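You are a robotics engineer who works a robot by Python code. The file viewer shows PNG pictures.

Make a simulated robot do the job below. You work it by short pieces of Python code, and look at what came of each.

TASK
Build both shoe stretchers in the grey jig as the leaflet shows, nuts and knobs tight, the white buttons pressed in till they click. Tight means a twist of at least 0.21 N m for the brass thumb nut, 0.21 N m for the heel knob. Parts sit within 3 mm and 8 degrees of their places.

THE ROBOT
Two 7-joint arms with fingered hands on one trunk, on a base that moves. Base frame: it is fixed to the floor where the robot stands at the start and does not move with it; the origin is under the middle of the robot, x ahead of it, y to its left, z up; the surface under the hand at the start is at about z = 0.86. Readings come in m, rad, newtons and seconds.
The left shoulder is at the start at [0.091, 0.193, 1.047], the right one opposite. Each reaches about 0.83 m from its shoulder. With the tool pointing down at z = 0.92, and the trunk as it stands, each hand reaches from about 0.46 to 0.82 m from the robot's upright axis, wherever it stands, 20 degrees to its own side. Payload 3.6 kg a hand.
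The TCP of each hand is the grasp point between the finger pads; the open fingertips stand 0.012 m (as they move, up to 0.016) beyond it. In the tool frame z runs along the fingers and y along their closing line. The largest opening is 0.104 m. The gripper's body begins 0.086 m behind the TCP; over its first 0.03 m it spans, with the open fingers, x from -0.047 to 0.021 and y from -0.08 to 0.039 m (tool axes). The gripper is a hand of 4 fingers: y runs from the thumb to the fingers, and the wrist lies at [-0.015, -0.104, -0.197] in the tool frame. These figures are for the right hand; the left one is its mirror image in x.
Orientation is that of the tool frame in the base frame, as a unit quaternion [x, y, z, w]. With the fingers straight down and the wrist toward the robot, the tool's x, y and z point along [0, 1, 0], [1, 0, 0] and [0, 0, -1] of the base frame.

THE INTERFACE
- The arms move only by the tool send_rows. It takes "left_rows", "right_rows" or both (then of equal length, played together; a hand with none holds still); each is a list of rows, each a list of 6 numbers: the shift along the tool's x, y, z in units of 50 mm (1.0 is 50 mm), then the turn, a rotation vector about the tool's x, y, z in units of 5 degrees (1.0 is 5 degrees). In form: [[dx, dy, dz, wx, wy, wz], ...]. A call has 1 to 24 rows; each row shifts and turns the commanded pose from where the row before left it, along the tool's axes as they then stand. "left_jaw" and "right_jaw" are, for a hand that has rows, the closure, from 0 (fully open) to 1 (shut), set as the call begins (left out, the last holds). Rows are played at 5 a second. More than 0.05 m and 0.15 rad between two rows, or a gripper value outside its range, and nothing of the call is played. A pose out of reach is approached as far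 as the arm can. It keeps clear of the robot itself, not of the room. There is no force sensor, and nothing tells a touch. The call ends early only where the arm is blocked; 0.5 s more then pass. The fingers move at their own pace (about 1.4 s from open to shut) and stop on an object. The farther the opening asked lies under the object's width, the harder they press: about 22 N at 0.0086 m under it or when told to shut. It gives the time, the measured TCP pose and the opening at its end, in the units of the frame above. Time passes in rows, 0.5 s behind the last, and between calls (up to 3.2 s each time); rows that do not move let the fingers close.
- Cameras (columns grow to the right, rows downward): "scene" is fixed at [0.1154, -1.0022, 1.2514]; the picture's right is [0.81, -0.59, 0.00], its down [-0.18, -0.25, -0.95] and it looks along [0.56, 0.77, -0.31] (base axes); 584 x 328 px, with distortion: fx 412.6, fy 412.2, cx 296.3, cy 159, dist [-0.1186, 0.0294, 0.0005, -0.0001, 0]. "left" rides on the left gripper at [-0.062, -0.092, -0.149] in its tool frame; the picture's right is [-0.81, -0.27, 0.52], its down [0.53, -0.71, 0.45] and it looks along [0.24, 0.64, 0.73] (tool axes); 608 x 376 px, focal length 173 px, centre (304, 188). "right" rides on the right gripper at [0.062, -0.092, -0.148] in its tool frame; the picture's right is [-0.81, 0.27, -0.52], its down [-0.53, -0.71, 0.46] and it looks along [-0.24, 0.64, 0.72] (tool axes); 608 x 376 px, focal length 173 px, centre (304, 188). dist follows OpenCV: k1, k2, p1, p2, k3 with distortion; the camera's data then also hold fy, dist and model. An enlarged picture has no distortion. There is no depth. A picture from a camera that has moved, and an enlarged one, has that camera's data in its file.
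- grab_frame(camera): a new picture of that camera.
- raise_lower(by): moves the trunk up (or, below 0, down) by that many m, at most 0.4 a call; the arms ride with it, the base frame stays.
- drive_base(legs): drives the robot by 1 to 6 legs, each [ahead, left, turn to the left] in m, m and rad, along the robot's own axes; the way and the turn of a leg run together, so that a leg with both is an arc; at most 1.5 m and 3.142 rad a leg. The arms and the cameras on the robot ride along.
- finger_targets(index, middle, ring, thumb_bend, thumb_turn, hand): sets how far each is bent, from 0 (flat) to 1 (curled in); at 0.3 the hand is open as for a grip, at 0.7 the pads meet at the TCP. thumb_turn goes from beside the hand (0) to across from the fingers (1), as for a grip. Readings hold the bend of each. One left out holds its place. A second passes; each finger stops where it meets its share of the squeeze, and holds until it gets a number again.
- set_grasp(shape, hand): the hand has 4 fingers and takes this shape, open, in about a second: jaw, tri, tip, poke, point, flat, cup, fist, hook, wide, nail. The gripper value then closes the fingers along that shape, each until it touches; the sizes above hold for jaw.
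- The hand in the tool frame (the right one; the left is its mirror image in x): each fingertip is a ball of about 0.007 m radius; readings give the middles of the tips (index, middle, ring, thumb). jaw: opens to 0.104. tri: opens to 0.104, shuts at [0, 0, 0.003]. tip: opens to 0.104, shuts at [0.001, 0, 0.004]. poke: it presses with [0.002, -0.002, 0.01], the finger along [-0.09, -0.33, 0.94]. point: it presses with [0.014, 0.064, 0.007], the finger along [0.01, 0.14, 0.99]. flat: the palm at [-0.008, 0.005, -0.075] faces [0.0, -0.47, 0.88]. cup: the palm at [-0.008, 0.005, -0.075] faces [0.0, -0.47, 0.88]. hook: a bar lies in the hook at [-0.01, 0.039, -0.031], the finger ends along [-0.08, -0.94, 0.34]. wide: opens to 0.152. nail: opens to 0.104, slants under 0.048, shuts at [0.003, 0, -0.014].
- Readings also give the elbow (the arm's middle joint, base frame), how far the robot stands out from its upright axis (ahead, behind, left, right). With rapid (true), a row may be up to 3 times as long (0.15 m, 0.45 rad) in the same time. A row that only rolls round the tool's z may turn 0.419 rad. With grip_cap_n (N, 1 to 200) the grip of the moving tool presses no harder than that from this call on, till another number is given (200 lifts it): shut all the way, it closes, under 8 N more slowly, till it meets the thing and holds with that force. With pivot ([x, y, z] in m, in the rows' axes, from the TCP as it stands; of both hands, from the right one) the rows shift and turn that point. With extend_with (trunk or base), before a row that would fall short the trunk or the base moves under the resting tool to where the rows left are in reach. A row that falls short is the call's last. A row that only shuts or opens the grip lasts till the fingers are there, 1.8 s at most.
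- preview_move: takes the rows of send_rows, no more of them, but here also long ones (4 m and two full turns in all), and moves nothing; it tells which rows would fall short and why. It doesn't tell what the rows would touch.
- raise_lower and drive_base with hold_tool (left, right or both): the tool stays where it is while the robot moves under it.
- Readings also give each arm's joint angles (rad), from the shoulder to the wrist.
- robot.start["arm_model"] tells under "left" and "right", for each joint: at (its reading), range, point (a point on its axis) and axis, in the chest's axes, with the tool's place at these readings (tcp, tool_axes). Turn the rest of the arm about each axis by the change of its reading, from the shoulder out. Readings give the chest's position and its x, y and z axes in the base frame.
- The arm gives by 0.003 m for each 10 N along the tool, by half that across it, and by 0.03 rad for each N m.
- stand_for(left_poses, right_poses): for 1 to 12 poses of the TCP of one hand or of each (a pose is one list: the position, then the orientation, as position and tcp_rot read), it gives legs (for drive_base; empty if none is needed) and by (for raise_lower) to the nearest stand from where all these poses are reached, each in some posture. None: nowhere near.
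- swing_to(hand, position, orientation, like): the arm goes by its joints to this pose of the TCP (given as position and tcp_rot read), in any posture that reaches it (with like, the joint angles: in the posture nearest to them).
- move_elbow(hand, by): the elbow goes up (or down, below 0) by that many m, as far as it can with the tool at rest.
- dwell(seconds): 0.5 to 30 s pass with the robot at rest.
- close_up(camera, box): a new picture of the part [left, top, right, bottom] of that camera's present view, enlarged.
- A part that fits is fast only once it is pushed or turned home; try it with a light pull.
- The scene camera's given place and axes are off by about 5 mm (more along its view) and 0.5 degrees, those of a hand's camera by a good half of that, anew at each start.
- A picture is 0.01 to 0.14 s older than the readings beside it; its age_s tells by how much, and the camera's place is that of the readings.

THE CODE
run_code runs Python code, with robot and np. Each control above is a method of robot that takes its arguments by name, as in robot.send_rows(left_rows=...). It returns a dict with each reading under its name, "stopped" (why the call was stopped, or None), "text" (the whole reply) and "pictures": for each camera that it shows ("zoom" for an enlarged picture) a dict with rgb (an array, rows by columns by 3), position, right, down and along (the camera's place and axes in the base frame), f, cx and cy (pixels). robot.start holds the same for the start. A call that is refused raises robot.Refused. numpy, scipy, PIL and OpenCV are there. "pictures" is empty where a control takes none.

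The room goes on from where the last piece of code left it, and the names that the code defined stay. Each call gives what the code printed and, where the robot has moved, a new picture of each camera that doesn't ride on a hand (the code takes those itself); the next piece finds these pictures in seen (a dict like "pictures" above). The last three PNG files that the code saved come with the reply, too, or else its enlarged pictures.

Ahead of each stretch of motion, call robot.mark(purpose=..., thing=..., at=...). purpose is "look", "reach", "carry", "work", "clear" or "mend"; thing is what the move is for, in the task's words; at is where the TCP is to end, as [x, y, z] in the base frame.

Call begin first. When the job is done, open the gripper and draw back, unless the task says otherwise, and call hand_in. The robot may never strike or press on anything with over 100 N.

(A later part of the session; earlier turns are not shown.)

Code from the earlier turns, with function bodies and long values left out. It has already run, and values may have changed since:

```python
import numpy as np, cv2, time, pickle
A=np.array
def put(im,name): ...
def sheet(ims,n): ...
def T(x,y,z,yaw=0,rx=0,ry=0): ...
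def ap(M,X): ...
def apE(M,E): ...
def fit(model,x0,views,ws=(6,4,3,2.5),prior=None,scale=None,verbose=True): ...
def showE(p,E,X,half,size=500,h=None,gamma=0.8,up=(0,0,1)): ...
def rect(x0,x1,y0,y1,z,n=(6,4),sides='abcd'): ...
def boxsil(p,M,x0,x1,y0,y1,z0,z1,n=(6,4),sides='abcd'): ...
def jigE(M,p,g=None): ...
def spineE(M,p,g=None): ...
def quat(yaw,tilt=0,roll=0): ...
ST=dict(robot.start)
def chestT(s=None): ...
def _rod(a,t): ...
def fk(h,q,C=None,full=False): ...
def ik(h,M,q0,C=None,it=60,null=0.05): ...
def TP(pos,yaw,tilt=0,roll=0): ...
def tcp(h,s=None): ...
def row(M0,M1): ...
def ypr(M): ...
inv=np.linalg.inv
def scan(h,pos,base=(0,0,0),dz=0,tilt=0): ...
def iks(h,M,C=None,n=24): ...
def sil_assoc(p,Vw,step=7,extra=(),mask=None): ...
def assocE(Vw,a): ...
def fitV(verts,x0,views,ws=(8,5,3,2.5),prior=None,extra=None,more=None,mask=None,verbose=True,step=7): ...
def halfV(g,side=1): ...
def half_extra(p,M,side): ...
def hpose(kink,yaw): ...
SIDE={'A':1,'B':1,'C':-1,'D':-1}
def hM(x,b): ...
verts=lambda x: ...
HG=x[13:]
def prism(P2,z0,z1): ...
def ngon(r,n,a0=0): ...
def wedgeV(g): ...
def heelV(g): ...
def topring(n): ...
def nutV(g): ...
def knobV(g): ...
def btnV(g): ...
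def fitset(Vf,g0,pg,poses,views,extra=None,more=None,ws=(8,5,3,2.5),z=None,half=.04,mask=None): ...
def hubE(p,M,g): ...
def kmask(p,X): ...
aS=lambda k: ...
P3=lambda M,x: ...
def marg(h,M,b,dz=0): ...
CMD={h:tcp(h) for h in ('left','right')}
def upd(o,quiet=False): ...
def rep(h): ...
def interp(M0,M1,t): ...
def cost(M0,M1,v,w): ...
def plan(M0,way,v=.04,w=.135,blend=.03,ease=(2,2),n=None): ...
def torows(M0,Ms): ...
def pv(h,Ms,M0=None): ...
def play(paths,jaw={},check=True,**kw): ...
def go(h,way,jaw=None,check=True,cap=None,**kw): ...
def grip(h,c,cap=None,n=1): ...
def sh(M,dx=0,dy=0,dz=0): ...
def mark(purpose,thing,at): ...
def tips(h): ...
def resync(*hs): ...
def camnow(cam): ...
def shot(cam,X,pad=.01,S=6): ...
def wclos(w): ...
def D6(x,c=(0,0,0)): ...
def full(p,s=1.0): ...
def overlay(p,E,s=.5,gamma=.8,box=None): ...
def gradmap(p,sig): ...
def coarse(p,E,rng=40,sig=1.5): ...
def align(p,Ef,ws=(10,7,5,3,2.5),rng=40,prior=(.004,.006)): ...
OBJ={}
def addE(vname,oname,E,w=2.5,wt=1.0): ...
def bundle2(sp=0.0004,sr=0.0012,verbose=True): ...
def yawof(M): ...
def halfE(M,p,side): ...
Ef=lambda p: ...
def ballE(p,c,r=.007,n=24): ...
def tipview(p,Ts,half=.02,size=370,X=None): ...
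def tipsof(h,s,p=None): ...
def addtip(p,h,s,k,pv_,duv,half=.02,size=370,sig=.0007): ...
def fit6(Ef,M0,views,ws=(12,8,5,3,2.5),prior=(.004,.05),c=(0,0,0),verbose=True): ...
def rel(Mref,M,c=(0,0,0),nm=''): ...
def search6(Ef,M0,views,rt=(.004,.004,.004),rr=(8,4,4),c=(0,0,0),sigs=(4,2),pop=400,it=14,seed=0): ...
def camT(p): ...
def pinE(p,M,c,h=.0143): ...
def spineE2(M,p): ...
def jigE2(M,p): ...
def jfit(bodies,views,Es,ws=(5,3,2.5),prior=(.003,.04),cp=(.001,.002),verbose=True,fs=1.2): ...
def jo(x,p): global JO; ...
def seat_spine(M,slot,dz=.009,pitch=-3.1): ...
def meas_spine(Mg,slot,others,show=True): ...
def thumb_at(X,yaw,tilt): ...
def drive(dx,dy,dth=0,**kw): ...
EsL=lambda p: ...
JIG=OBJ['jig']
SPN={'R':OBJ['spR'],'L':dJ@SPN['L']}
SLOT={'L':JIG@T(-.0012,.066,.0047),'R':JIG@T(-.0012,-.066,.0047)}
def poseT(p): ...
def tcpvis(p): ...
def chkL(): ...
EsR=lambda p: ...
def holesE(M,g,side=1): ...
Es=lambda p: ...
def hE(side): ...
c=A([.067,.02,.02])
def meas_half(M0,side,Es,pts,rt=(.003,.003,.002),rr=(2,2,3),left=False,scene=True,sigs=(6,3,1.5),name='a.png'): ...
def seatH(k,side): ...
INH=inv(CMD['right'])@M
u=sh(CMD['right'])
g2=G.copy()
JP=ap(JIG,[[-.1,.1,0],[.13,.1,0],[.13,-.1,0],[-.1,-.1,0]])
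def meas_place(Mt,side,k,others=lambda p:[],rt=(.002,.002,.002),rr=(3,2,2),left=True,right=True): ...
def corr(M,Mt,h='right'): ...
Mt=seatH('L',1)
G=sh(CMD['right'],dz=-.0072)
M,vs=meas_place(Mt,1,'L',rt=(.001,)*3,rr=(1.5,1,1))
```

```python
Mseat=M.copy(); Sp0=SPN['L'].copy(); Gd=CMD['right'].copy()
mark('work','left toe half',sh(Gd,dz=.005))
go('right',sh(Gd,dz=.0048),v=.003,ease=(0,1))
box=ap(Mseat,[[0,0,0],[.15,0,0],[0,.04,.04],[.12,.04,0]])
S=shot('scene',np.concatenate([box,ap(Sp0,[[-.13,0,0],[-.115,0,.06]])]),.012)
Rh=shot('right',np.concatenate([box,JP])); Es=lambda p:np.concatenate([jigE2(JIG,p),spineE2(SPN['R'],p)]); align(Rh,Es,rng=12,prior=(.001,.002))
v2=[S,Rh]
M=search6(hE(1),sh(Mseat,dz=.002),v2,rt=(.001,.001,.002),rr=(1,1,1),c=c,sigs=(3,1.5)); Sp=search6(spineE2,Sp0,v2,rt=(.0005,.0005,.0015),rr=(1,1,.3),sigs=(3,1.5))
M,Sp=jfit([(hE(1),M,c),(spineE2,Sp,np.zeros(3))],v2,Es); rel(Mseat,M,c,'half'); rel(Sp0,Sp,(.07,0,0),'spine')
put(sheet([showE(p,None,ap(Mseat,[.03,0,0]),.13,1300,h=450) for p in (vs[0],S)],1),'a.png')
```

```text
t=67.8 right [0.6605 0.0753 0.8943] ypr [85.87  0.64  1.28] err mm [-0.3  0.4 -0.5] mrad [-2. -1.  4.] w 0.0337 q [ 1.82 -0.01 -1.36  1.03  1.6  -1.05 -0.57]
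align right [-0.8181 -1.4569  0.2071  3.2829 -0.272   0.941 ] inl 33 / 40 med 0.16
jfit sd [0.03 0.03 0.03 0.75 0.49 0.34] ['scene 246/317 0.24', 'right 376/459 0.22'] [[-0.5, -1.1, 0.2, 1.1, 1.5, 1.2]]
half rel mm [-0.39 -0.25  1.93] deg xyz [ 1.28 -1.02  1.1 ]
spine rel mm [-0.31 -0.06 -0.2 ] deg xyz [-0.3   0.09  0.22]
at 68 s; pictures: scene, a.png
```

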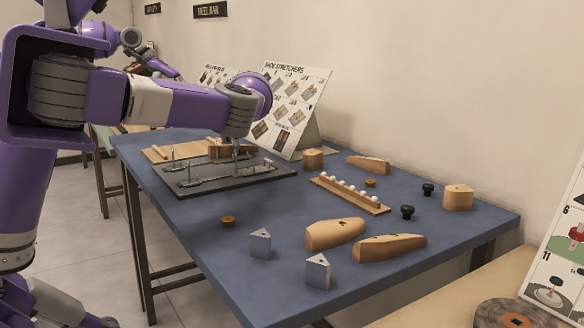

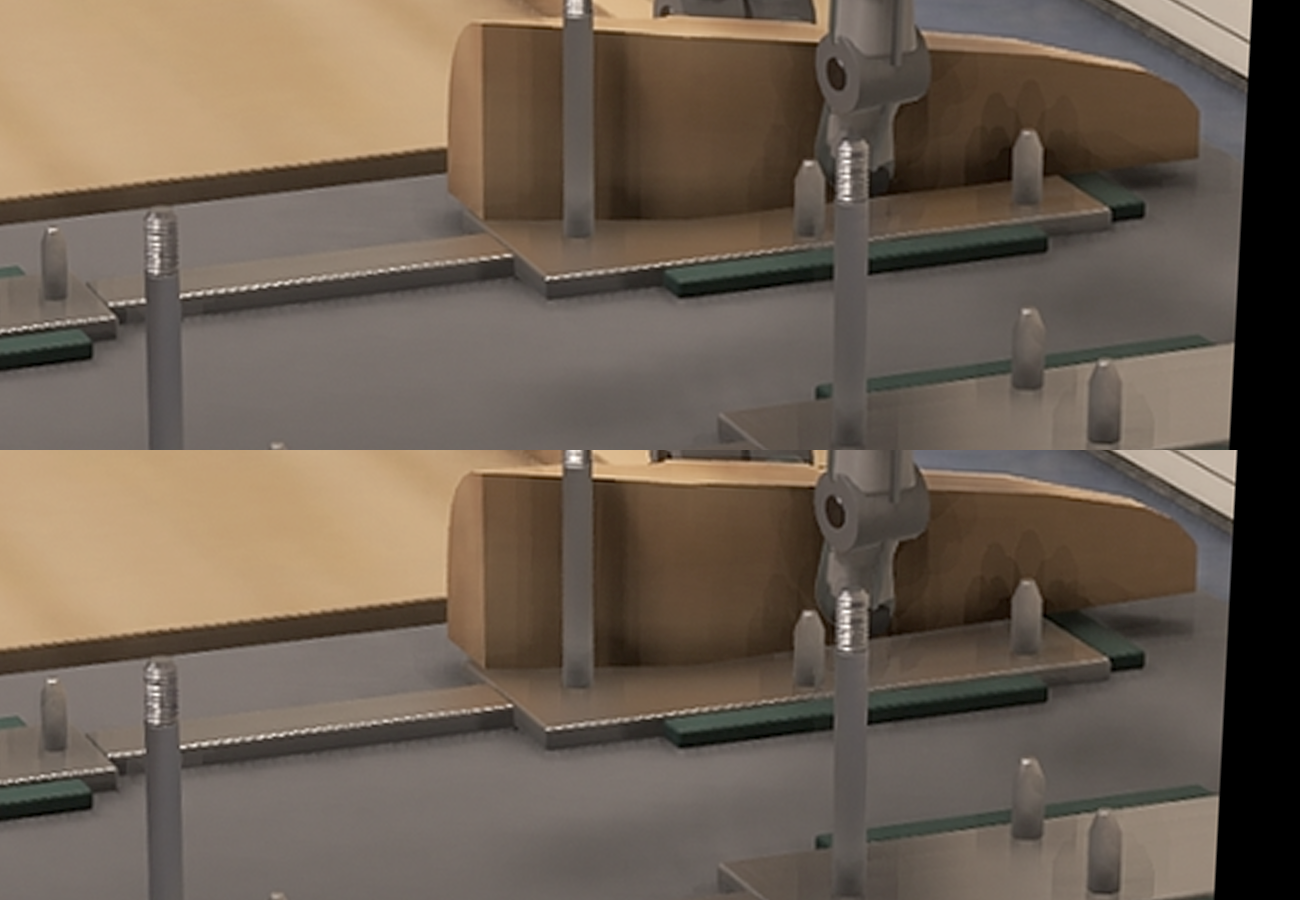

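```python
mark('work','left toe half',Gd)
go('right',sh(Gd,dz=.0008),v=.003,ease=(0,0))
mark('clear','left toe half',sh(Gd,dz=.08))
grip('right',wclos(.058))
HB=OBJ['hB']; GB=TP(ap(HB,[.071,.0205,.0155]),yawof(HB)+90)
mark('reach','second left toe half',GB)
u=sh(CMD['right']); u[2,3]=.985; g2=GB.copy(); g2[2,3]=.985
go('right',[u,g2,sh(GB,dz=.05)],v=.048,blend=[.03,.04],ease=(3,4))
EsT=lambda ks:(lambda p:np.concatenate([halfE(OBJ['h'+k],p,SIDE[k]) for k in ks]))
Rh=shot('right',np.concatenate([ap(HB,[[0,0,0],[.15,0,0]]),ap(OBJ['hC'],[[0,0,0],[.15,0,0]]),tips('right')])); align(Rh,EsT('BC'),rng=15,prior=(.001,.002)); rel(CMD['right'],tcpvis(Rh))
print(ap(inv(HB)@tcpvis(Rh),ST['right_fingertips'])*1000)
put(overlay(Rh,EsT('BC')(Rh),.6),'a.png')
```

```text
t=68.4 right [0.6602 0.0738 0.8925] ypr [85.86  0.76  1.29] err mm [-0.6 -1.1  1.7] mrad [-0. -1.  4.] w 0.0338 q [ 1.81 -0.01 -1.36  1.03  1.6  -1.05 -0.58]
t=69.9 right [0.6624 0.0752 0.8902] ypr [85.86  0.76  1.29] err mm [ 1.6  0.3 -0.6] mrad [-0. -1.  4.] w 0.0576 q [ 1.81 -0.01 -1.36  1.03  1.6  -1.05 -0.58]
t=74.4 right [ 0.6425 -0.5673  0.9257] ypr [84.73  0.11  0.01] err mm [-0.5 -0.2  0.1] mrad [ 2. -0.  0.] w 0.0584 q [ 1.83  0.92 -1.06  0.52  1.84 -1.8  -1.84]
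align right [ 0.0769 -2.9381  1.3993  2.1341 -1.4055 -1.0692] inl 435 / 464 med 0.18
 rel mm [-0.76 -0.02 -0.26] deg xyz [-0.1  -0.07 -0.05]
[[ 62.5319  56.3746  61.8094]
 [ 80.1324  55.9901  61.6304]
 [ 96.3947  13.5992 121.8768]
 [ 71.6926 -16.0195  62.8948]]
at 74 s; pictures: scene, a.png
```

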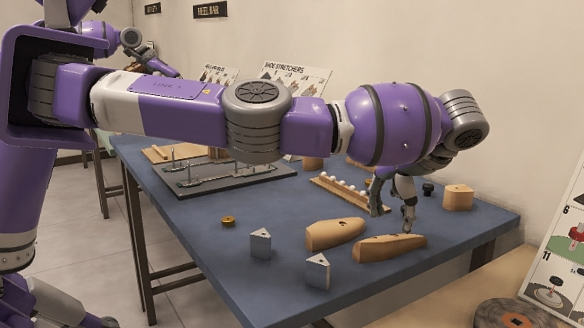

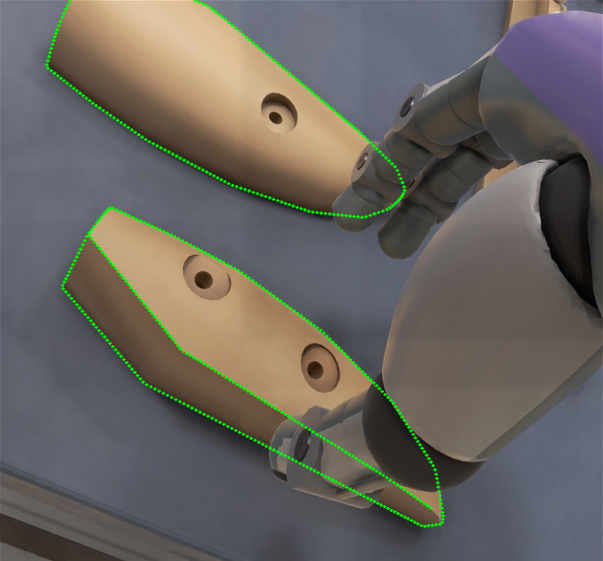

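```python
GB=TP(ap(HB,[.0685,.0205,.0155]),yawof(HB)+90)
go('right',GB,v=.02,ease=(1,2))
grip('right',1.0,cap=10)
print(ap(inv(HB),tips('right'))*1000)
_seat=seatH
def seatH(k,side): return SPN[k]@T(-.0011,.0008*side,0)
Mt=sh(seatH('R',1),dz=.019); G=Mt@inv(HB)@GB
mark('carry','second left toe half',sh(G,dz=-.019))
u=sh(GB); u[2,3]=.975; g2=G.copy(); g2[2,3]=.975
go('right',[u,g2,G],v=.04,blend=[.035,.02],ease=(4,5))
OL=lambda p:[hE(1)(seatH('L',1),p)]
M,vs=meas_place(Mt,1,'R',OL)
```

```text
t=75.7 right [ 0.6413 -0.5673  0.8744] ypr [84.61  0.11  0.01] err mm [ 0.8 -0.4 -1.2] mrad [ 2. -0. -2.] w 0.0584 q [ 1.75  0.86 -1.04  0.41  1.83 -1.74 -1.95]
t=77.2 right [ 0.6413 -0.5676  0.8747] ypr [84.61  0.11  0.01] err mm [ 0.8 -0.7 -0.9] mrad [ 2. -0. -2.] w 0.0366 q [ 1.75  0.86 -1.04  0.41  1.83 -1.74 -1.95]
[[60.6958 43.8603 10.9069]
 [78.6953 43.5334 10.3046]
 [94.3531 12.8857 71.9421]
 [69.9159 -7.2546 11.1039]]
t=81.8 right [ 0.6518 -0.0566  0.9094] ypr [86.79 -0.    0.11] err mm [ 1.   0.9 -1.7] mrad [0. 2. 2.] w 0.0349 q [ 1.78  0.39 -1.3   1.44  1.63 -1.13 -0.58]
align left [ 2.6624  4.5685  0.9513 -2.2708  4.509  -8.9383] inl 316 / 369 med 0.35
align right [ 0.6771 -1.359   0.2106  1.9013  5.2045  2.1526] inl 287 / 379 med 0.35
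jfit sd [0.02 0.03 0.02 0.42 0.37 0.27] ['scene 242/290 0.18', 'left 362/562 0.64', 'right 655/795 0.33'] [[1.0, 2.8, 1.1, 0.5, 2.3, -4.1], [-0.7, -1.7, 0.8, 0.7, 2.1, -1.8]]
spine rel mm [ 0.06 -0.25  0.1 ] deg xyz [-0.06  0.01 -0.16]
half rel mm [ 0.87  0.51 18.77] deg xyz [-0.45 -1.86  1.03]
holes [[ 0.9  0.1 18. ]
 [ 0.9  1.  19.6]]
at 82 s; pictures: scene, a.png
```

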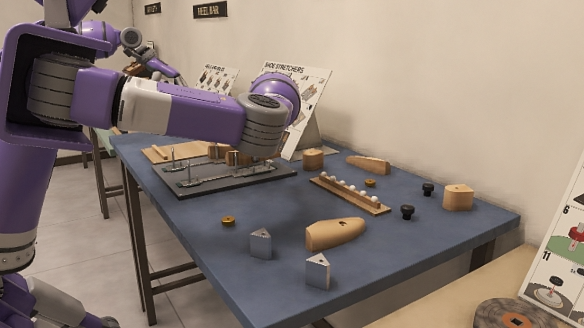

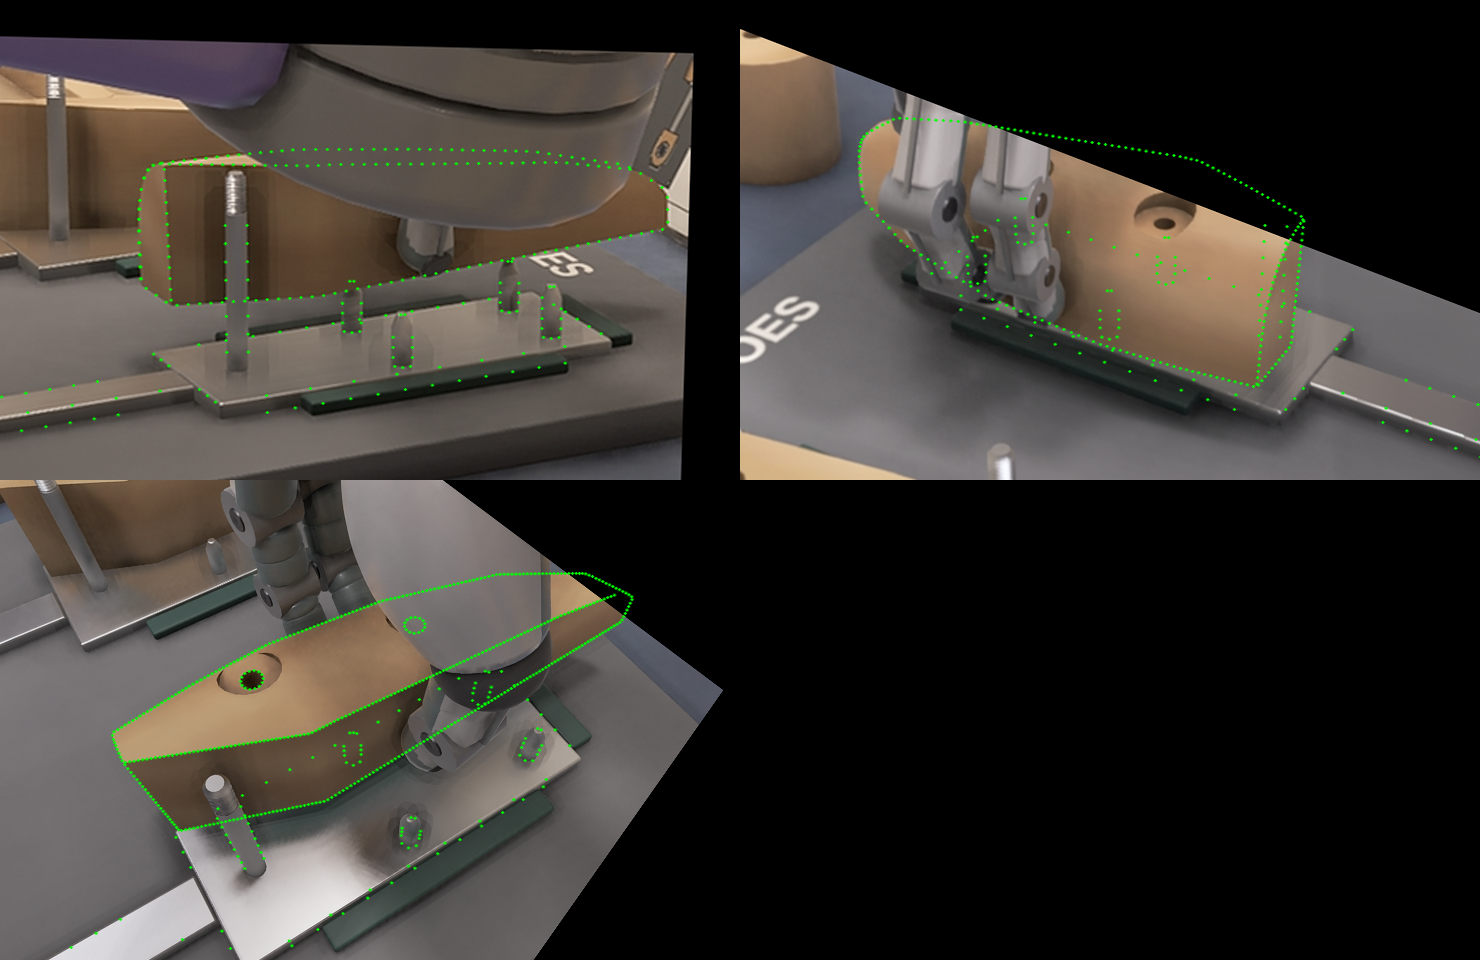

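```python
Mt=seatH('R',1); G=corr(M,Mt)
mark('carry','second left toe half',G)
go('right',[sh(G,dz=.017),sh(G,dz=-.0015)],v=.004,w=.018,blend=.001,ease=(0,2))
M,vs=meas_place(Mt,1,'R',OL,rt=(.001,)*3,rr=(1.5,1,1),left=False)
```

```text
t=83.9 right [ 0.6515 -0.0585  0.8908] ypr [85.63  0.63  1.63] err mm [ 1.  -0.6 -0.5] mrad [ 3. -4. -0.] w 0.035 q [ 1.74  0.39 -1.3   1.42  1.62 -1.11 -0.6 ]
align right [ 1.0164 -2.2808 -0.3788  3.8221  0.6318 -3.0848] inl 276 / 336 med 0.43
jfit sd [0.03 0.04 0.04 0.45 0.46 0.34] ['scene 216/273 0.37', 'right 569/743 0.39'] [[0.7, -2.0, -0.3, 3.0, -0.1, -3.3]]
spine rel mm [-0.1   0.17 -0.05] deg xyz [0.02 0.02 0.35]
half rel mm [-0.23 -1.44  0.42] deg xyz [-0.02 -0.07 -0.09]
holes [[-0.2 -1.4  0.4]
 [-0.2 -1.5  0.5]]
at 84 s; pictures: scene, a.png
```

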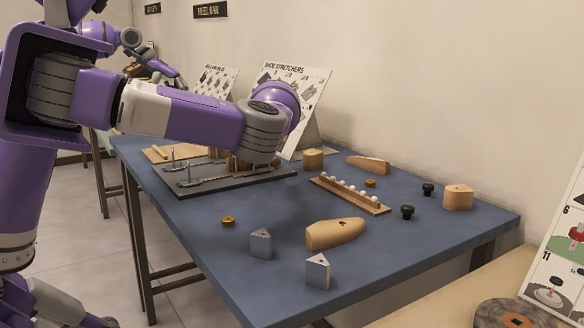

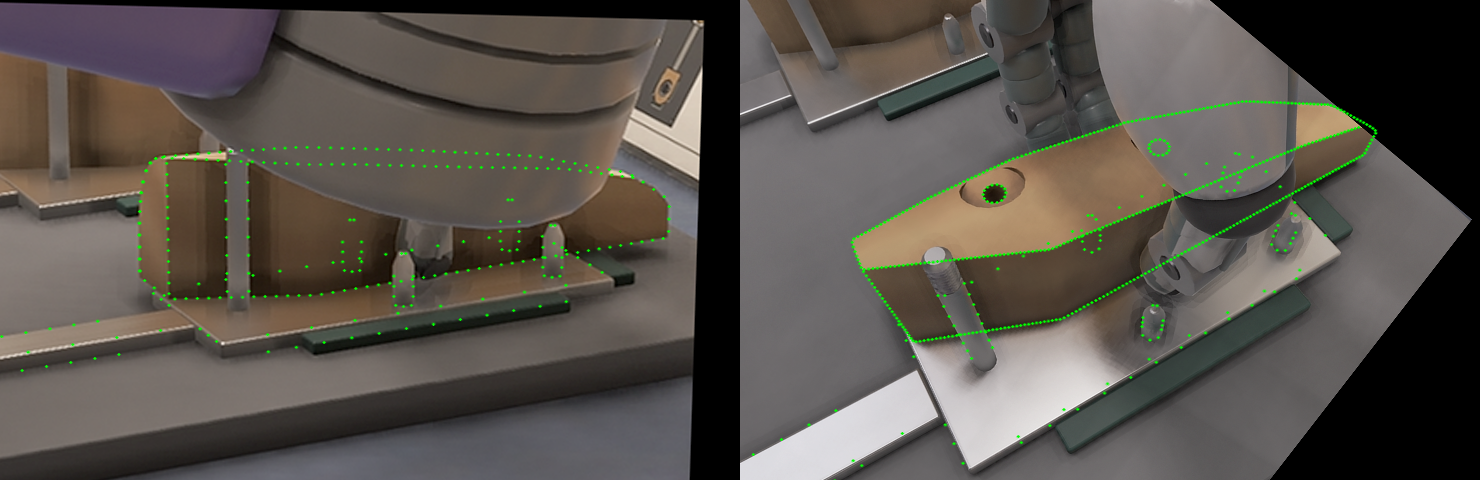

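```python
HC=OBJ['hC']
TT=A([[.0085,.0255,.0038],[-.0087,.0255,.0043],[0,-.0255,.003]])
def gripC(H,side,x,zin,tilt,roll,fingers_in):
    yaw=yawof(H)+(90 if (fingers_in and side<0) else -90)
    M=TP([0,0,0],yaw,tilt,roll); t=ap(inv(H),ap(M,TT))-ap(inv(H),[0,0,0])
    ins=t[:2].mean(0) if fingers_in else t[2]
    M[:3,3]=ap(H,A([x,-side*.0045,zin])-ins); return M
for rl in (8,-8):
    GC=gripC(HC,-1,.0655,.0272,15,rl,True); print(rl,ap(inv(HC)@GC,TT)*1000)
```

```text
8 [[ 57.0185   4.1261  28.5952]
 [ 73.9815   4.8739  25.8048]
 [ 65.5471 -45.0349  15.018 ]]
-8 [[ 56.9489   4.7457  26.283 ]
 [ 74.0511   4.2543  28.117 ]
 [ 65.2548 -45.0277  14.9911]]
at 84 s; pictures: none, as the robot has not moved
```

```python
GC=gripC(HC,-1,.0655,.0272,15,8,True)
mark('clear','second left toe half',sh(CMD['right'],dz=.08))
play({'right':[sh(CMD['right'],dy=.0012,dz=-.0005)]},{'right':wclos(.058)}); 
print(ST['right_width'])
if ST['right_width']<.055: grip('right',wclos(.058))
mark('reach','right toe half',GC)
u=sh(CMD['right']); u[2,3]=.975; g2=GC.copy(); g2[2,3]=.975
go('right',[u,g2,sh(GC,dz=.045)],v=.048,blend=[.03,.035],ease=(3,4))
Rh=shot('right',np.concatenate([ap(HC,[[0,0,0],[.15,0,0]]),tips('right')]),.02); align(Rh,EsT('C'),rng=15,prior=(.001,.002)); rel(CMD['right'],tcpvis(Rh))
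print(ap(inv(HC)@tcpvis(Rh),ST['right_fingertips'])*1000)
def survey(bodies,name='a.png',right=False,Es=None,X=None,half=.19,search=True):
    """bodies: dict name->(Ef,M0,c,prior)"""
    Es=Es or (lambda p:jigE2(JIG,p)); pts=ap(JIG,[[-.16,.12,0],[-.16,-.12,0],[.16,-.12,0],[.16,.12,0.03],[-.12,.07,.08]])
    vs=[shot('scene',pts)]
    for h in ['left']+(['right'] if right else []):
        p=shot(h,pts); align(p,Es,rng=12,prior=(.001,.002)); vs.append(p)
    Ms=jfit(list(bodies.values()),vs,Es,ws=(6,4,3,2.5))
    put(sheet([showE(p,np.concatenate([b[0](M,p) for b,M in zip(bodies.values(),Ms)]),JIG[:3,3]+[0,0,.02] if X is None else X,half,1200,h=520) for p in vs],1),name)
    return dict(zip(bodies,Ms)),vs
FL=(A([.002,.002,.0003]),A([.003,.002,.02])); Z3=np.zeros(3); cL=A([.081,.014,0]); cR=A([.081,-.014,0])
B,vs=survey({'sL':(spineE2,SPN['L'],Z3,FL),'sR':(spineE2,SPN['R'],Z3,FL),'A':(hE(1),seatH('L',1),cL),'B':(hE(1),seatH('R',1),cL)})
SPN={'L':B['sL'],'R':B['sR']}
for k in 'LR': rel(SLOT[k],SPN[k],nm='spine'+k)
rel(seatH('L',1),B['A'],cL,'A'); rel(seatH('R',1),B['B'],cL,'B')
```

```text
t=84.6 right [ 0.6504 -0.0576  0.8917] ypr [85.75  0.28  1.73] err mm [-0.1 -0.9  0.9] mrad [-3. -2.  2.] w 0.0377 q [ 1.74  0.39 -1.3   1.42  1.62 -1.11 -0.59]
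0.0377
t=85.4 right [ 0.6506 -0.0575  0.8919] ypr [85.75  0.4   1.62] err mm [ 0.1 -0.8  1.1] mrad [-1. -4.  2.] w 0.058 q [ 1.74  0.39 -1.3   1.42  1.62 -1.11 -0.59]
t=88.9 right [ 0.5934 -0.4772  0.9285] ypr [86.64 14.86  7.96] err mm [-0.8  1.8 -0.9] mrad [-2. -1.  1.] w 0.0581 q [ 1.59  1.08 -1.    0.99  2.21 -1.76 -1.56]
align right [-0.5411 -2.4592 -0.2923  0.9495  2.2032 -2.7265] inl 213 / 220 med 0.15
 rel mm [-0.44 -0.01  1.11] deg xyz [ 0.08 -0.06 -0.06]
[[ 57.1022  14.6594  74.7666]
 [ 74.209   15.1525  72.2199]
 [ 98.4114 -41.1423 115.7968]
 [ 65.9174 -56.3416  55.4163]]
align left [ 0.0647  1.6015 -0.5107 -0.8354  0.4951 -1.1816] inl 81 / 103 med 0.34
jfit sd [0.04 0.07 0.07 1.21 0.62 0.59] ['scene 76/156 1.02', 'left 560/689 0.25'] [[0.0, 1.3, -0.3, 0.2, 0.2, -1.3]]
spineL rel mm [ 0.27 -0.45  0.1 ] deg xyz [ 0.46 -0.23  0.09]
spineR rel mm [ 0.47 -0.63  0.09] deg xyz [-0.22 -0.   -0.05]
A rel mm [-0.62 -0.72 -0.24] deg xyz [-0.31  0.16 -0.05]
B rel mm [ 0.04 -1.17 -0.21] deg xyz [ 0.16 -0.19  0.17]
at 89 s; pictures: scene, a.png
```

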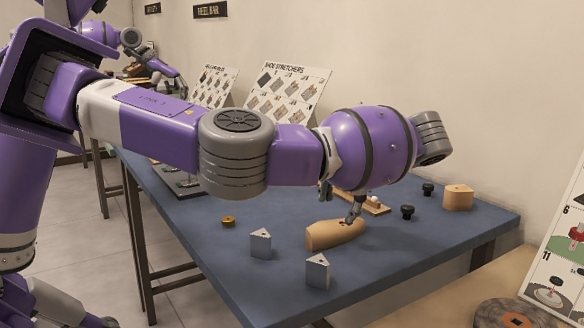

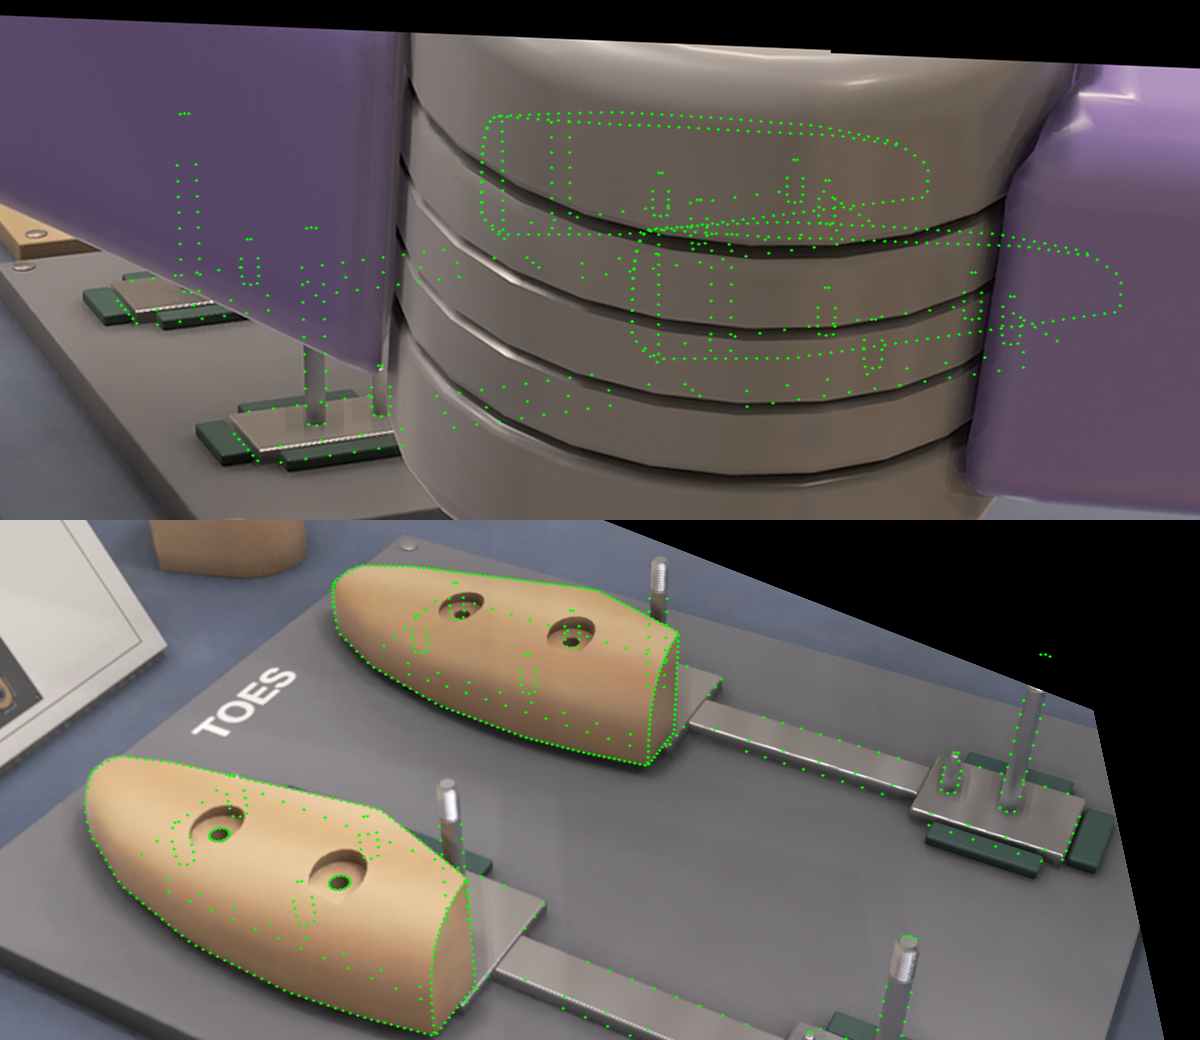

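```python
HP_={'LA':B['A'],'RB':B['B']}
G=sh(CMD['right'],dz=-.0462)
go('right',G,v=.02,ease=(1,2)); print(ST['right_elbow'])
grip('right',1.0,cap=8)
print(ap(inv(HC),tips('right'))*1000)
mark('carry','right toe half',ap(SPN['L'],[.065,-.02,.04]))
go('right',sh(G,dz=.010),v=.005,ease=(1,1))
def meas_held(M0,side,rt=(.002,.002,.003),rr=(5,3,3),Es=None,pts=None):
    c=A([.067,.02*side,.02]); box=ap(M0,[[0,0,0],[.15,0,0],[0,.04*side,.04],[.12,.04*side,0]])
    Rh=shot('right',box if pts is None else np.concatenate([box,pts]),.02); Rh['dT']=np.zeros(6); vs=[Rh,shot('scene',box,.02)]
    M=search6(hE(side),M0,vs,rt=rt,rr=rr,c=c,sigs=(6,3,1.5)); M,=jfit([(hE(side),M,c)],vs,Es)
    tp=ap(tcpvis(Rh),ST['right_fingertips']); print((ap(inv(M),tp)*1000).round(1).tolist())
    put(sheet([showE(p,np.concatenate([hE(side)(M,p)]),ap(M,[.07,.02*side,.02]),.09,740,h=520) for p in vs],2),'a.png')
    return M,vs
M,vs=meas_held(sh(HC,dz=.009),-1); rel(HC,M,(.067,-.02,.02))
```

```text
t=90.0 right [ 0.5939 -0.4786  0.8829] ypr [86.54 14.86  7.86] err mm [-0.3  0.4 -0.3] mrad [-3. -2. -2.] w 0.0581 q [ 1.52  1.04 -1.    0.92  2.19 -1.72 -1.65]
[0.3531, -0.5473, 1.0738]
t=91.7 right [ 0.5941 -0.4785  0.8828] ypr [86.54 14.63  7.96] err mm [-0.1  0.5 -0.4] mrad [-6. -0. -1.] w 0.037 q [ 1.52  1.04 -1.    0.92  2.19 -1.72 -1.65]
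[[ 56.0693   4.2999  26.5219]
 [ 73.8375   3.5759  24.0813]
 [ 99.0171 -41.8186  74.7533]
 [ 65.4942 -47.059   12.9998]]
t=92.8 right [ 0.5947 -0.4795  0.8926] ypr [86.64 14.86  7.96] err mm [ 0.5 -0.5 -0.6] mrad [-2. -1.  1.] w 0.0358 q [ 1.53  1.05 -0.99  0.93  2.19 -1.74 -1.63]
jfit sd [0.17 0.21 0.19 1.76 0.71 0.57] ['right 188/207 0.21', 'scene 149/153 0.15'] [[0.5, -1.5, -0.2, -0.9, 0.6, -1.1]]
[[58.1, 4.9, 25.1], [74.4, 4.2, 22.8], [101.3, -29.2, 84.6], [65.6, -45.0, 18.9]]
 rel mm [ 0.72 -2.28  7.23] deg xyz [ 8.1  -1.63 -0.86]
at 93 s; pictures: scene, a.png
```

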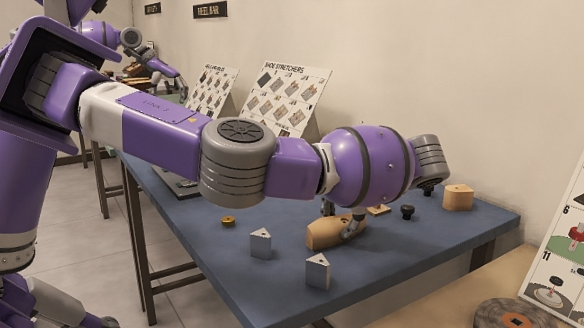

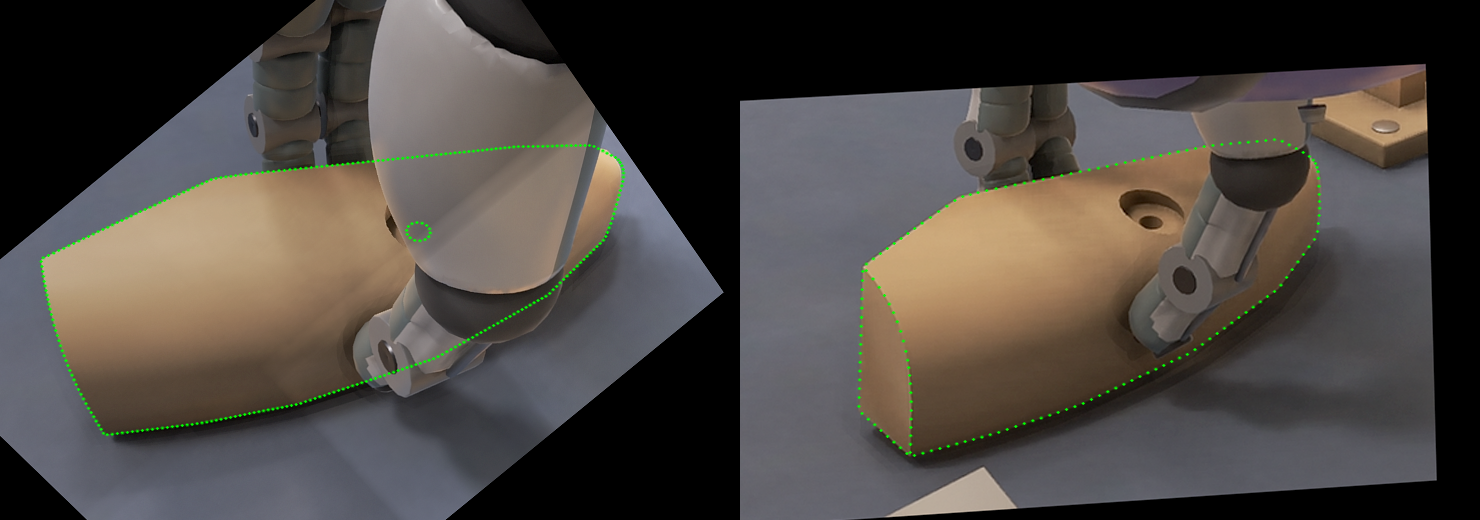

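```python
M1=M.copy()
M,vs=meas_held(M1,-1,rt=(.001,)*3,rr=(3,1,1)); rel(M1,M,(.067,-.02,.02)); print('lowest',(ap(M,halfV(HG,-1))[:,2].min()-HC[2,3])*1000)
```

```text
jfit sd [0.17 0.21 0.19 1.94 0.74 0.58] ['right 167/189 0.21', 'scene 148/153 0.15'] [[0.5, -1.5, -0.3, -1.0, 0.5, -0.9]]
[[58.1, 4.9, 25.1], [74.4, 4.2, 22.9], [101.3, -29.2, 84.6], [65.6, -45.0, 18.9]]
 rel mm [-0.01 -0.02 -0.03] deg xyz [-0.02  0.01  0.01]
lowest 3.330009135768197
at 93 s; pictures: a.png
```

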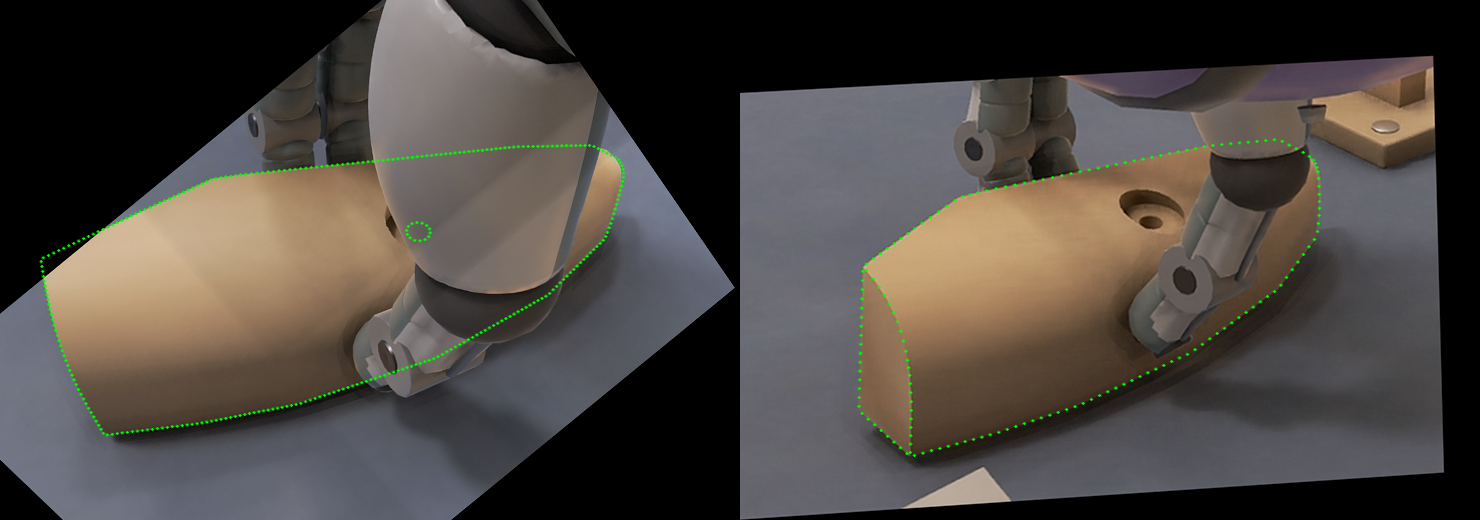

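```python
upd(robot.dwell(seconds=2)); rep('right'); print(ST['right_fingertips'],ST['right_bend'])
M,vs=meas_held(M1,-1,rt=(.001,)*3,rr=(3,1,1)); rel(M1,M,(.067,-.02,.02)); print('lowest',(ap(M,halfV(HG,-1))[:,2].min()-HC[2,3])*1000)
tp=ap(tcpvis(vs[0]),ST['right_fingertips'])
put(sheet([showE(vs[1],ballE(vs[1],tp[3]),tp[3],.025,600),showE(vs[0],ballE(vs[0],tp[3]),tp[3],.025,600)],2),'a.png')
```

```text
t=94.8 right [ 0.5948 -0.4797  0.8924] ypr [86.64 14.86  7.96] err mm [ 0.6 -0.7 -0.8] mrad [-2. -1.  1.] w 0.0357 q [ 1.53  1.05 -0.99  0.93  2.19 -1.74 -1.63]
[[0.0086, 0.0234, 0.0031], [-0.0093, 0.0226, 0.0031], [-0.0246, -0.0038, -0.0656], [0.0003, -0.0266, 0.0029]] [0.57, 0.58, 1.0, 0.55, 1.0]
jfit sd [0.17 0.21 0.19 1.96 0.72 0.57] ['right 164/191 0.25', 'scene 148/154 0.16'] [[0.6, -1.5, -0.0, -0.9, 0.2, -0.9]]
[[56.8, 4.5, 25.9], [74.4, 4.2, 22.9], [101.4, -28.8, 84.8], [65.6, -45.0, 19.3]]
 rel mm [ 0.14 -0.18 -0.13] deg xyz [ 0.38 -0.07 -0.08]
lowest 3.034713305107295
at 95 s; pictures: scene, a.png
```

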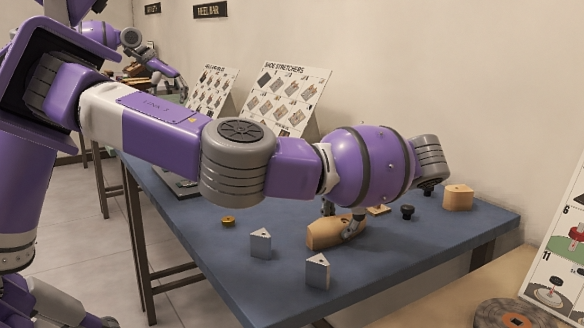

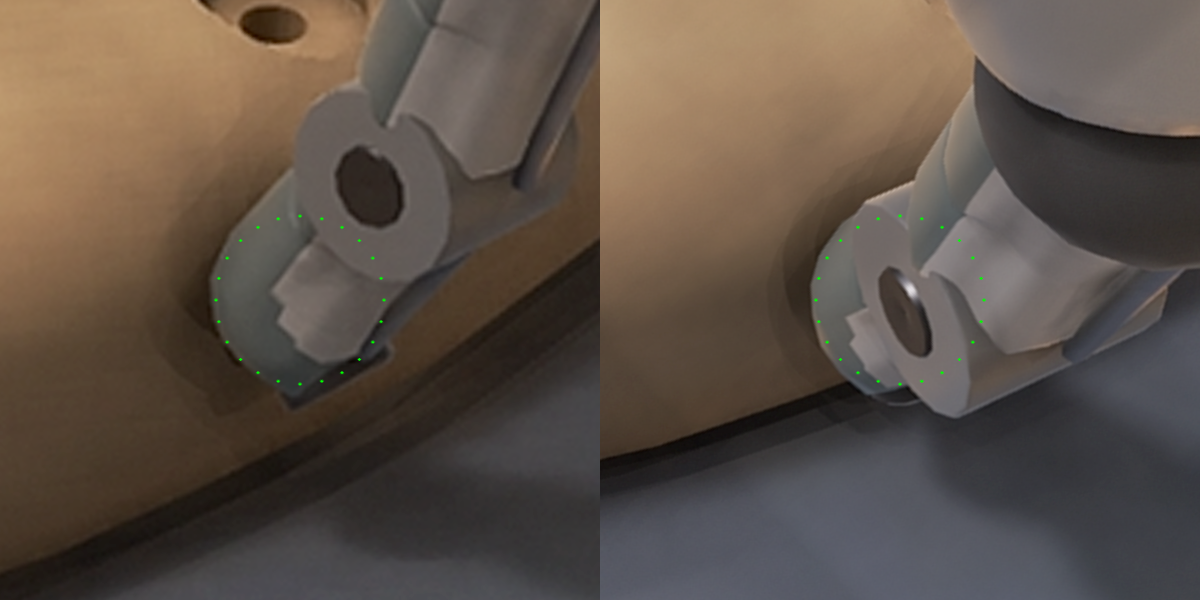

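```python
G0=sh(CMD['right'],dz=-.010)
G=TP(G0[:3,3]+[0,0,-.003],yawof(HC)+90,12,8)
mark('mend','right toe half',G)
go('right',[G0,G],v=.004,w=.015,blend=.001,ease=(1,1))
print(ap(inv(HC),tips('right'))*1000)
mark('carry','right toe half',ap(SPN['L'],[.065,-.02,.04]))
go('right',sh(G,dz=.012),v=.005,ease=(1,1),cap=10)
M,vs=meas_held(sh(HC,dz=.010),-1); rel(HC,M,(.067,-.02,.02)); print('lowest',(ap(M,halfV(HG,-1))[:,2].min()-HC[2,3])*1000)
```

```text
t=96.6 right [ 0.5948 -0.4784  0.8841] ypr [86.64 12.09  7.74] err mm [0.6 0.6 3.9] mrad [ 1. -5. -0.] w 0.0361 q [ 1.55  1.05 -1.05  0.95  2.18 -1.69 -1.63]
[[ 56.8167   5.2787  26.7101]
 [ 74.6664   5.0931  24.2902]
 [ 99.7366 -37.1692  83.6899]
 [ 65.3489 -44.8128  16.1396]]
t=97.9 right [ 0.595  -0.4784  0.8922] ypr [86.6  12.31  7.98] err mm [ 0.8  0.6 -0. ] mrad [ 5. -1. -0.] w 0.035 q [ 1.56  1.07 -1.04  0.97  2.18 -1.7  -1.61]
jfit sd [0.18 0.22 0.17 1.7  0.62 0.58] ['right 182/204 0.19', 'scene 154/157 0.11'] [[0.2, -1.5, -0.8, -1.2, 1.0, -1.5]]
[[56.5, 5.4, 25.6], [73.8, 5.0, 23.0], [99.0, -30.6, 85.2], [66.3, -45.5, 17.9]]
 rel mm [ 0.36 -2.87  6.42] deg xyz [4.63 0.3  0.2 ]
lowest 4.785769547752339
at 98 s; pictures: scene, a.png
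```

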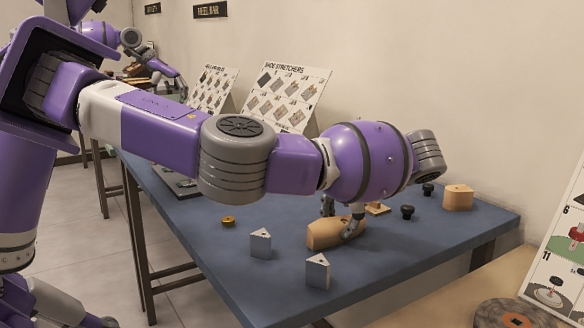

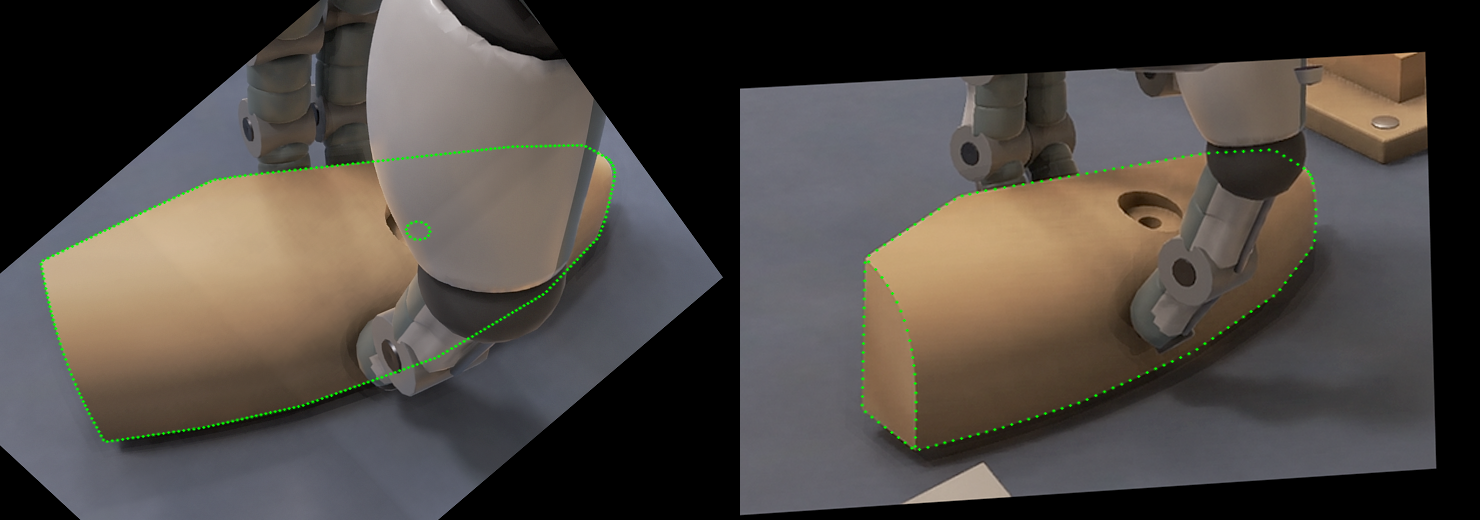

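```python
def relH(k,dz,roll=3,pitch=0,dy=0,dx=0):
    return seatH(k,-1)@T(.081+dx,-.014+dy,dz,0,np.radians(roll),np.radians(pitch))@T(-.081,.014,0)
Mt=relH('R',.022,dy=-.002); G=corr(M,Mt)
mark('carry','right toe half',sh(G,dz=-.007))
u=interp(CMD['right'],G,.12); u[2,3]=G[2,3]+.003; g2=sh(G,dy=-.06,dz=.003)
go('right',[u,g2,G],v=.042,blend=[.04,.03],ease=(3,4))
def meas_right(Mt,k,rt=(.002,.002,.002),rr=(3,2,2),hands=('left','right'),scene=True):
    box=ap(Mt,[[0,0,0],[.15,0,0],[0,-.04,.04],[.12,-.04,0]]); o='R' if k=='L' else 'L'; kk={'L':'LA','R':'RB'}
    Es=lambda p:np.concatenate([jigE2(JIG,p),spineE2(SPN[o],p),hE(1)(HP_[kk[o]],p)])
    vs=[shot('scene',np.concatenate([box,ap(SPN[k],[[-.13,0,0],[-.115,0,.06]])]),.012)] if scene else []
    for h in hands:
        p=shot(h,np.concatenate([box,JP])); align(p,lambda p:np.concatenate([Es(p),spineE2(SPN[k],p),hE(1)(HP_[kk[k]],p)]),rng=12,prior=(.001,.002)); vs.append(p)
    M=search6(hE(-1),Mt,vs,rt=rt,rr=rr,c=A([.067,-.02,.02]),sigs=(5,3,1.5))
    M,Sp,Hl=jfit([(hE(-1),M,cR),(spineE2,SPN[k],Z3,(A([.001,.001,.0001]),A([.001,.0005,.005]))),(hE(1),HP_[kk[k]],cL,(A([.001,.001,.0001]),A([.002,.001,.01])))],vs,Es)
    rel(SPN[k],Sp,nm='spine'); SPN[k]=Sp; HP_[kk[k]]=Hl; rel(seatH(k,1),Hl,cL,'left half'); rel(seatH(k,-1),M,cR,nm='right half')
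    hh=A([[.057,-.0157,0],[.106,-.012,0]]); print('holes',((ap(inv(seatH(k,-1))@M,hh)-hh)*1000).round(1).tolist(),'inner bottom y',(ap(inv(Sp)@M,[[.038,0,0],[.15,0,0]])[:,1]*1000).round(1),'left inner y',(ap(inv(Sp)@Hl,[[.038,0,.03],[.15,0,0.01]])[:,1]*1000).round(1))
    if 'right' in hands:
        tp=ap(tcpvis(vs[-1]),ST['right_fingertips'])[[0,1,3]]; print('tips in half',(ap(inv(M),tp)*1000).round(1).tolist(),'in left half',(ap(inv(Hl),tp)*1000).round(1).tolist())
    put(sheet([showE(p,np.concatenate([hE(-1)(M,p),spineE2(Sp,p)]),ap(M,[.06,-.01,.0]),.105,740,h=480) for p in vs],2),'a.png')
    return M,vs
M,vs=meas_right(Mt,'R')
```

```text
t=100.8 right [ 0.6471 -0.1003  0.9232] ypr [86.3  10.1   7.93] err mm [ 1.5  0.1 -1.1] mrad [-1.  4. -4.] w 0.0343 q [ 1.7   0.53 -1.18  1.41  1.88 -1.17 -0.77]
align left [-0.0104  1.2702 -0.1042  0.3183  0.3508 -1.3978] inl 568 / 635 med 0.21
align right [ 0.7716 -3.1234 -1.7216  8.6434  3.6027 -0.2965] inl 335 / 457 med 0.6
jfit sd [0.03 0.04 0.03 0.88 0.3  0.32] ['scene 164/237 0.47', 'left 758/885 0.22', 'right 501/668 0.39'] [[0.2, 1.4, 0.0, 0.3, 0.9, -2.0], [0.2, -2.0, 0.7, 0.1, -0.2, 0.3]]
spine rel mm [-0.12 -0.38 -0.1 ] deg xyz [ 0.02 -0.02 -0.08]
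left half rel mm [-0.33 -0.2   0.25] deg xyz [ 0.16 -0.03  0.13]
right half rel mm [ 0.16 -1.5  22.14] deg xyz [ 3.77 -0.34 -1.99]
holes [[0.1, -0.7, 21.9], [0.2, -2.4, 22.4]] inner bottom y [-0.8 -4.7] left inner y [0.4 0.7]
tips in half [[56.1, 4.9, 25.7], [73.4, 5.0, 22.9], [66.3, -45.1, 19.0]] in left half [[57.1, 1.3, 48.7], [74.4, 1.0, 46.0], [65.4, -48.5, 39.0]]
at 101 s; pictures: scene, a.png
```

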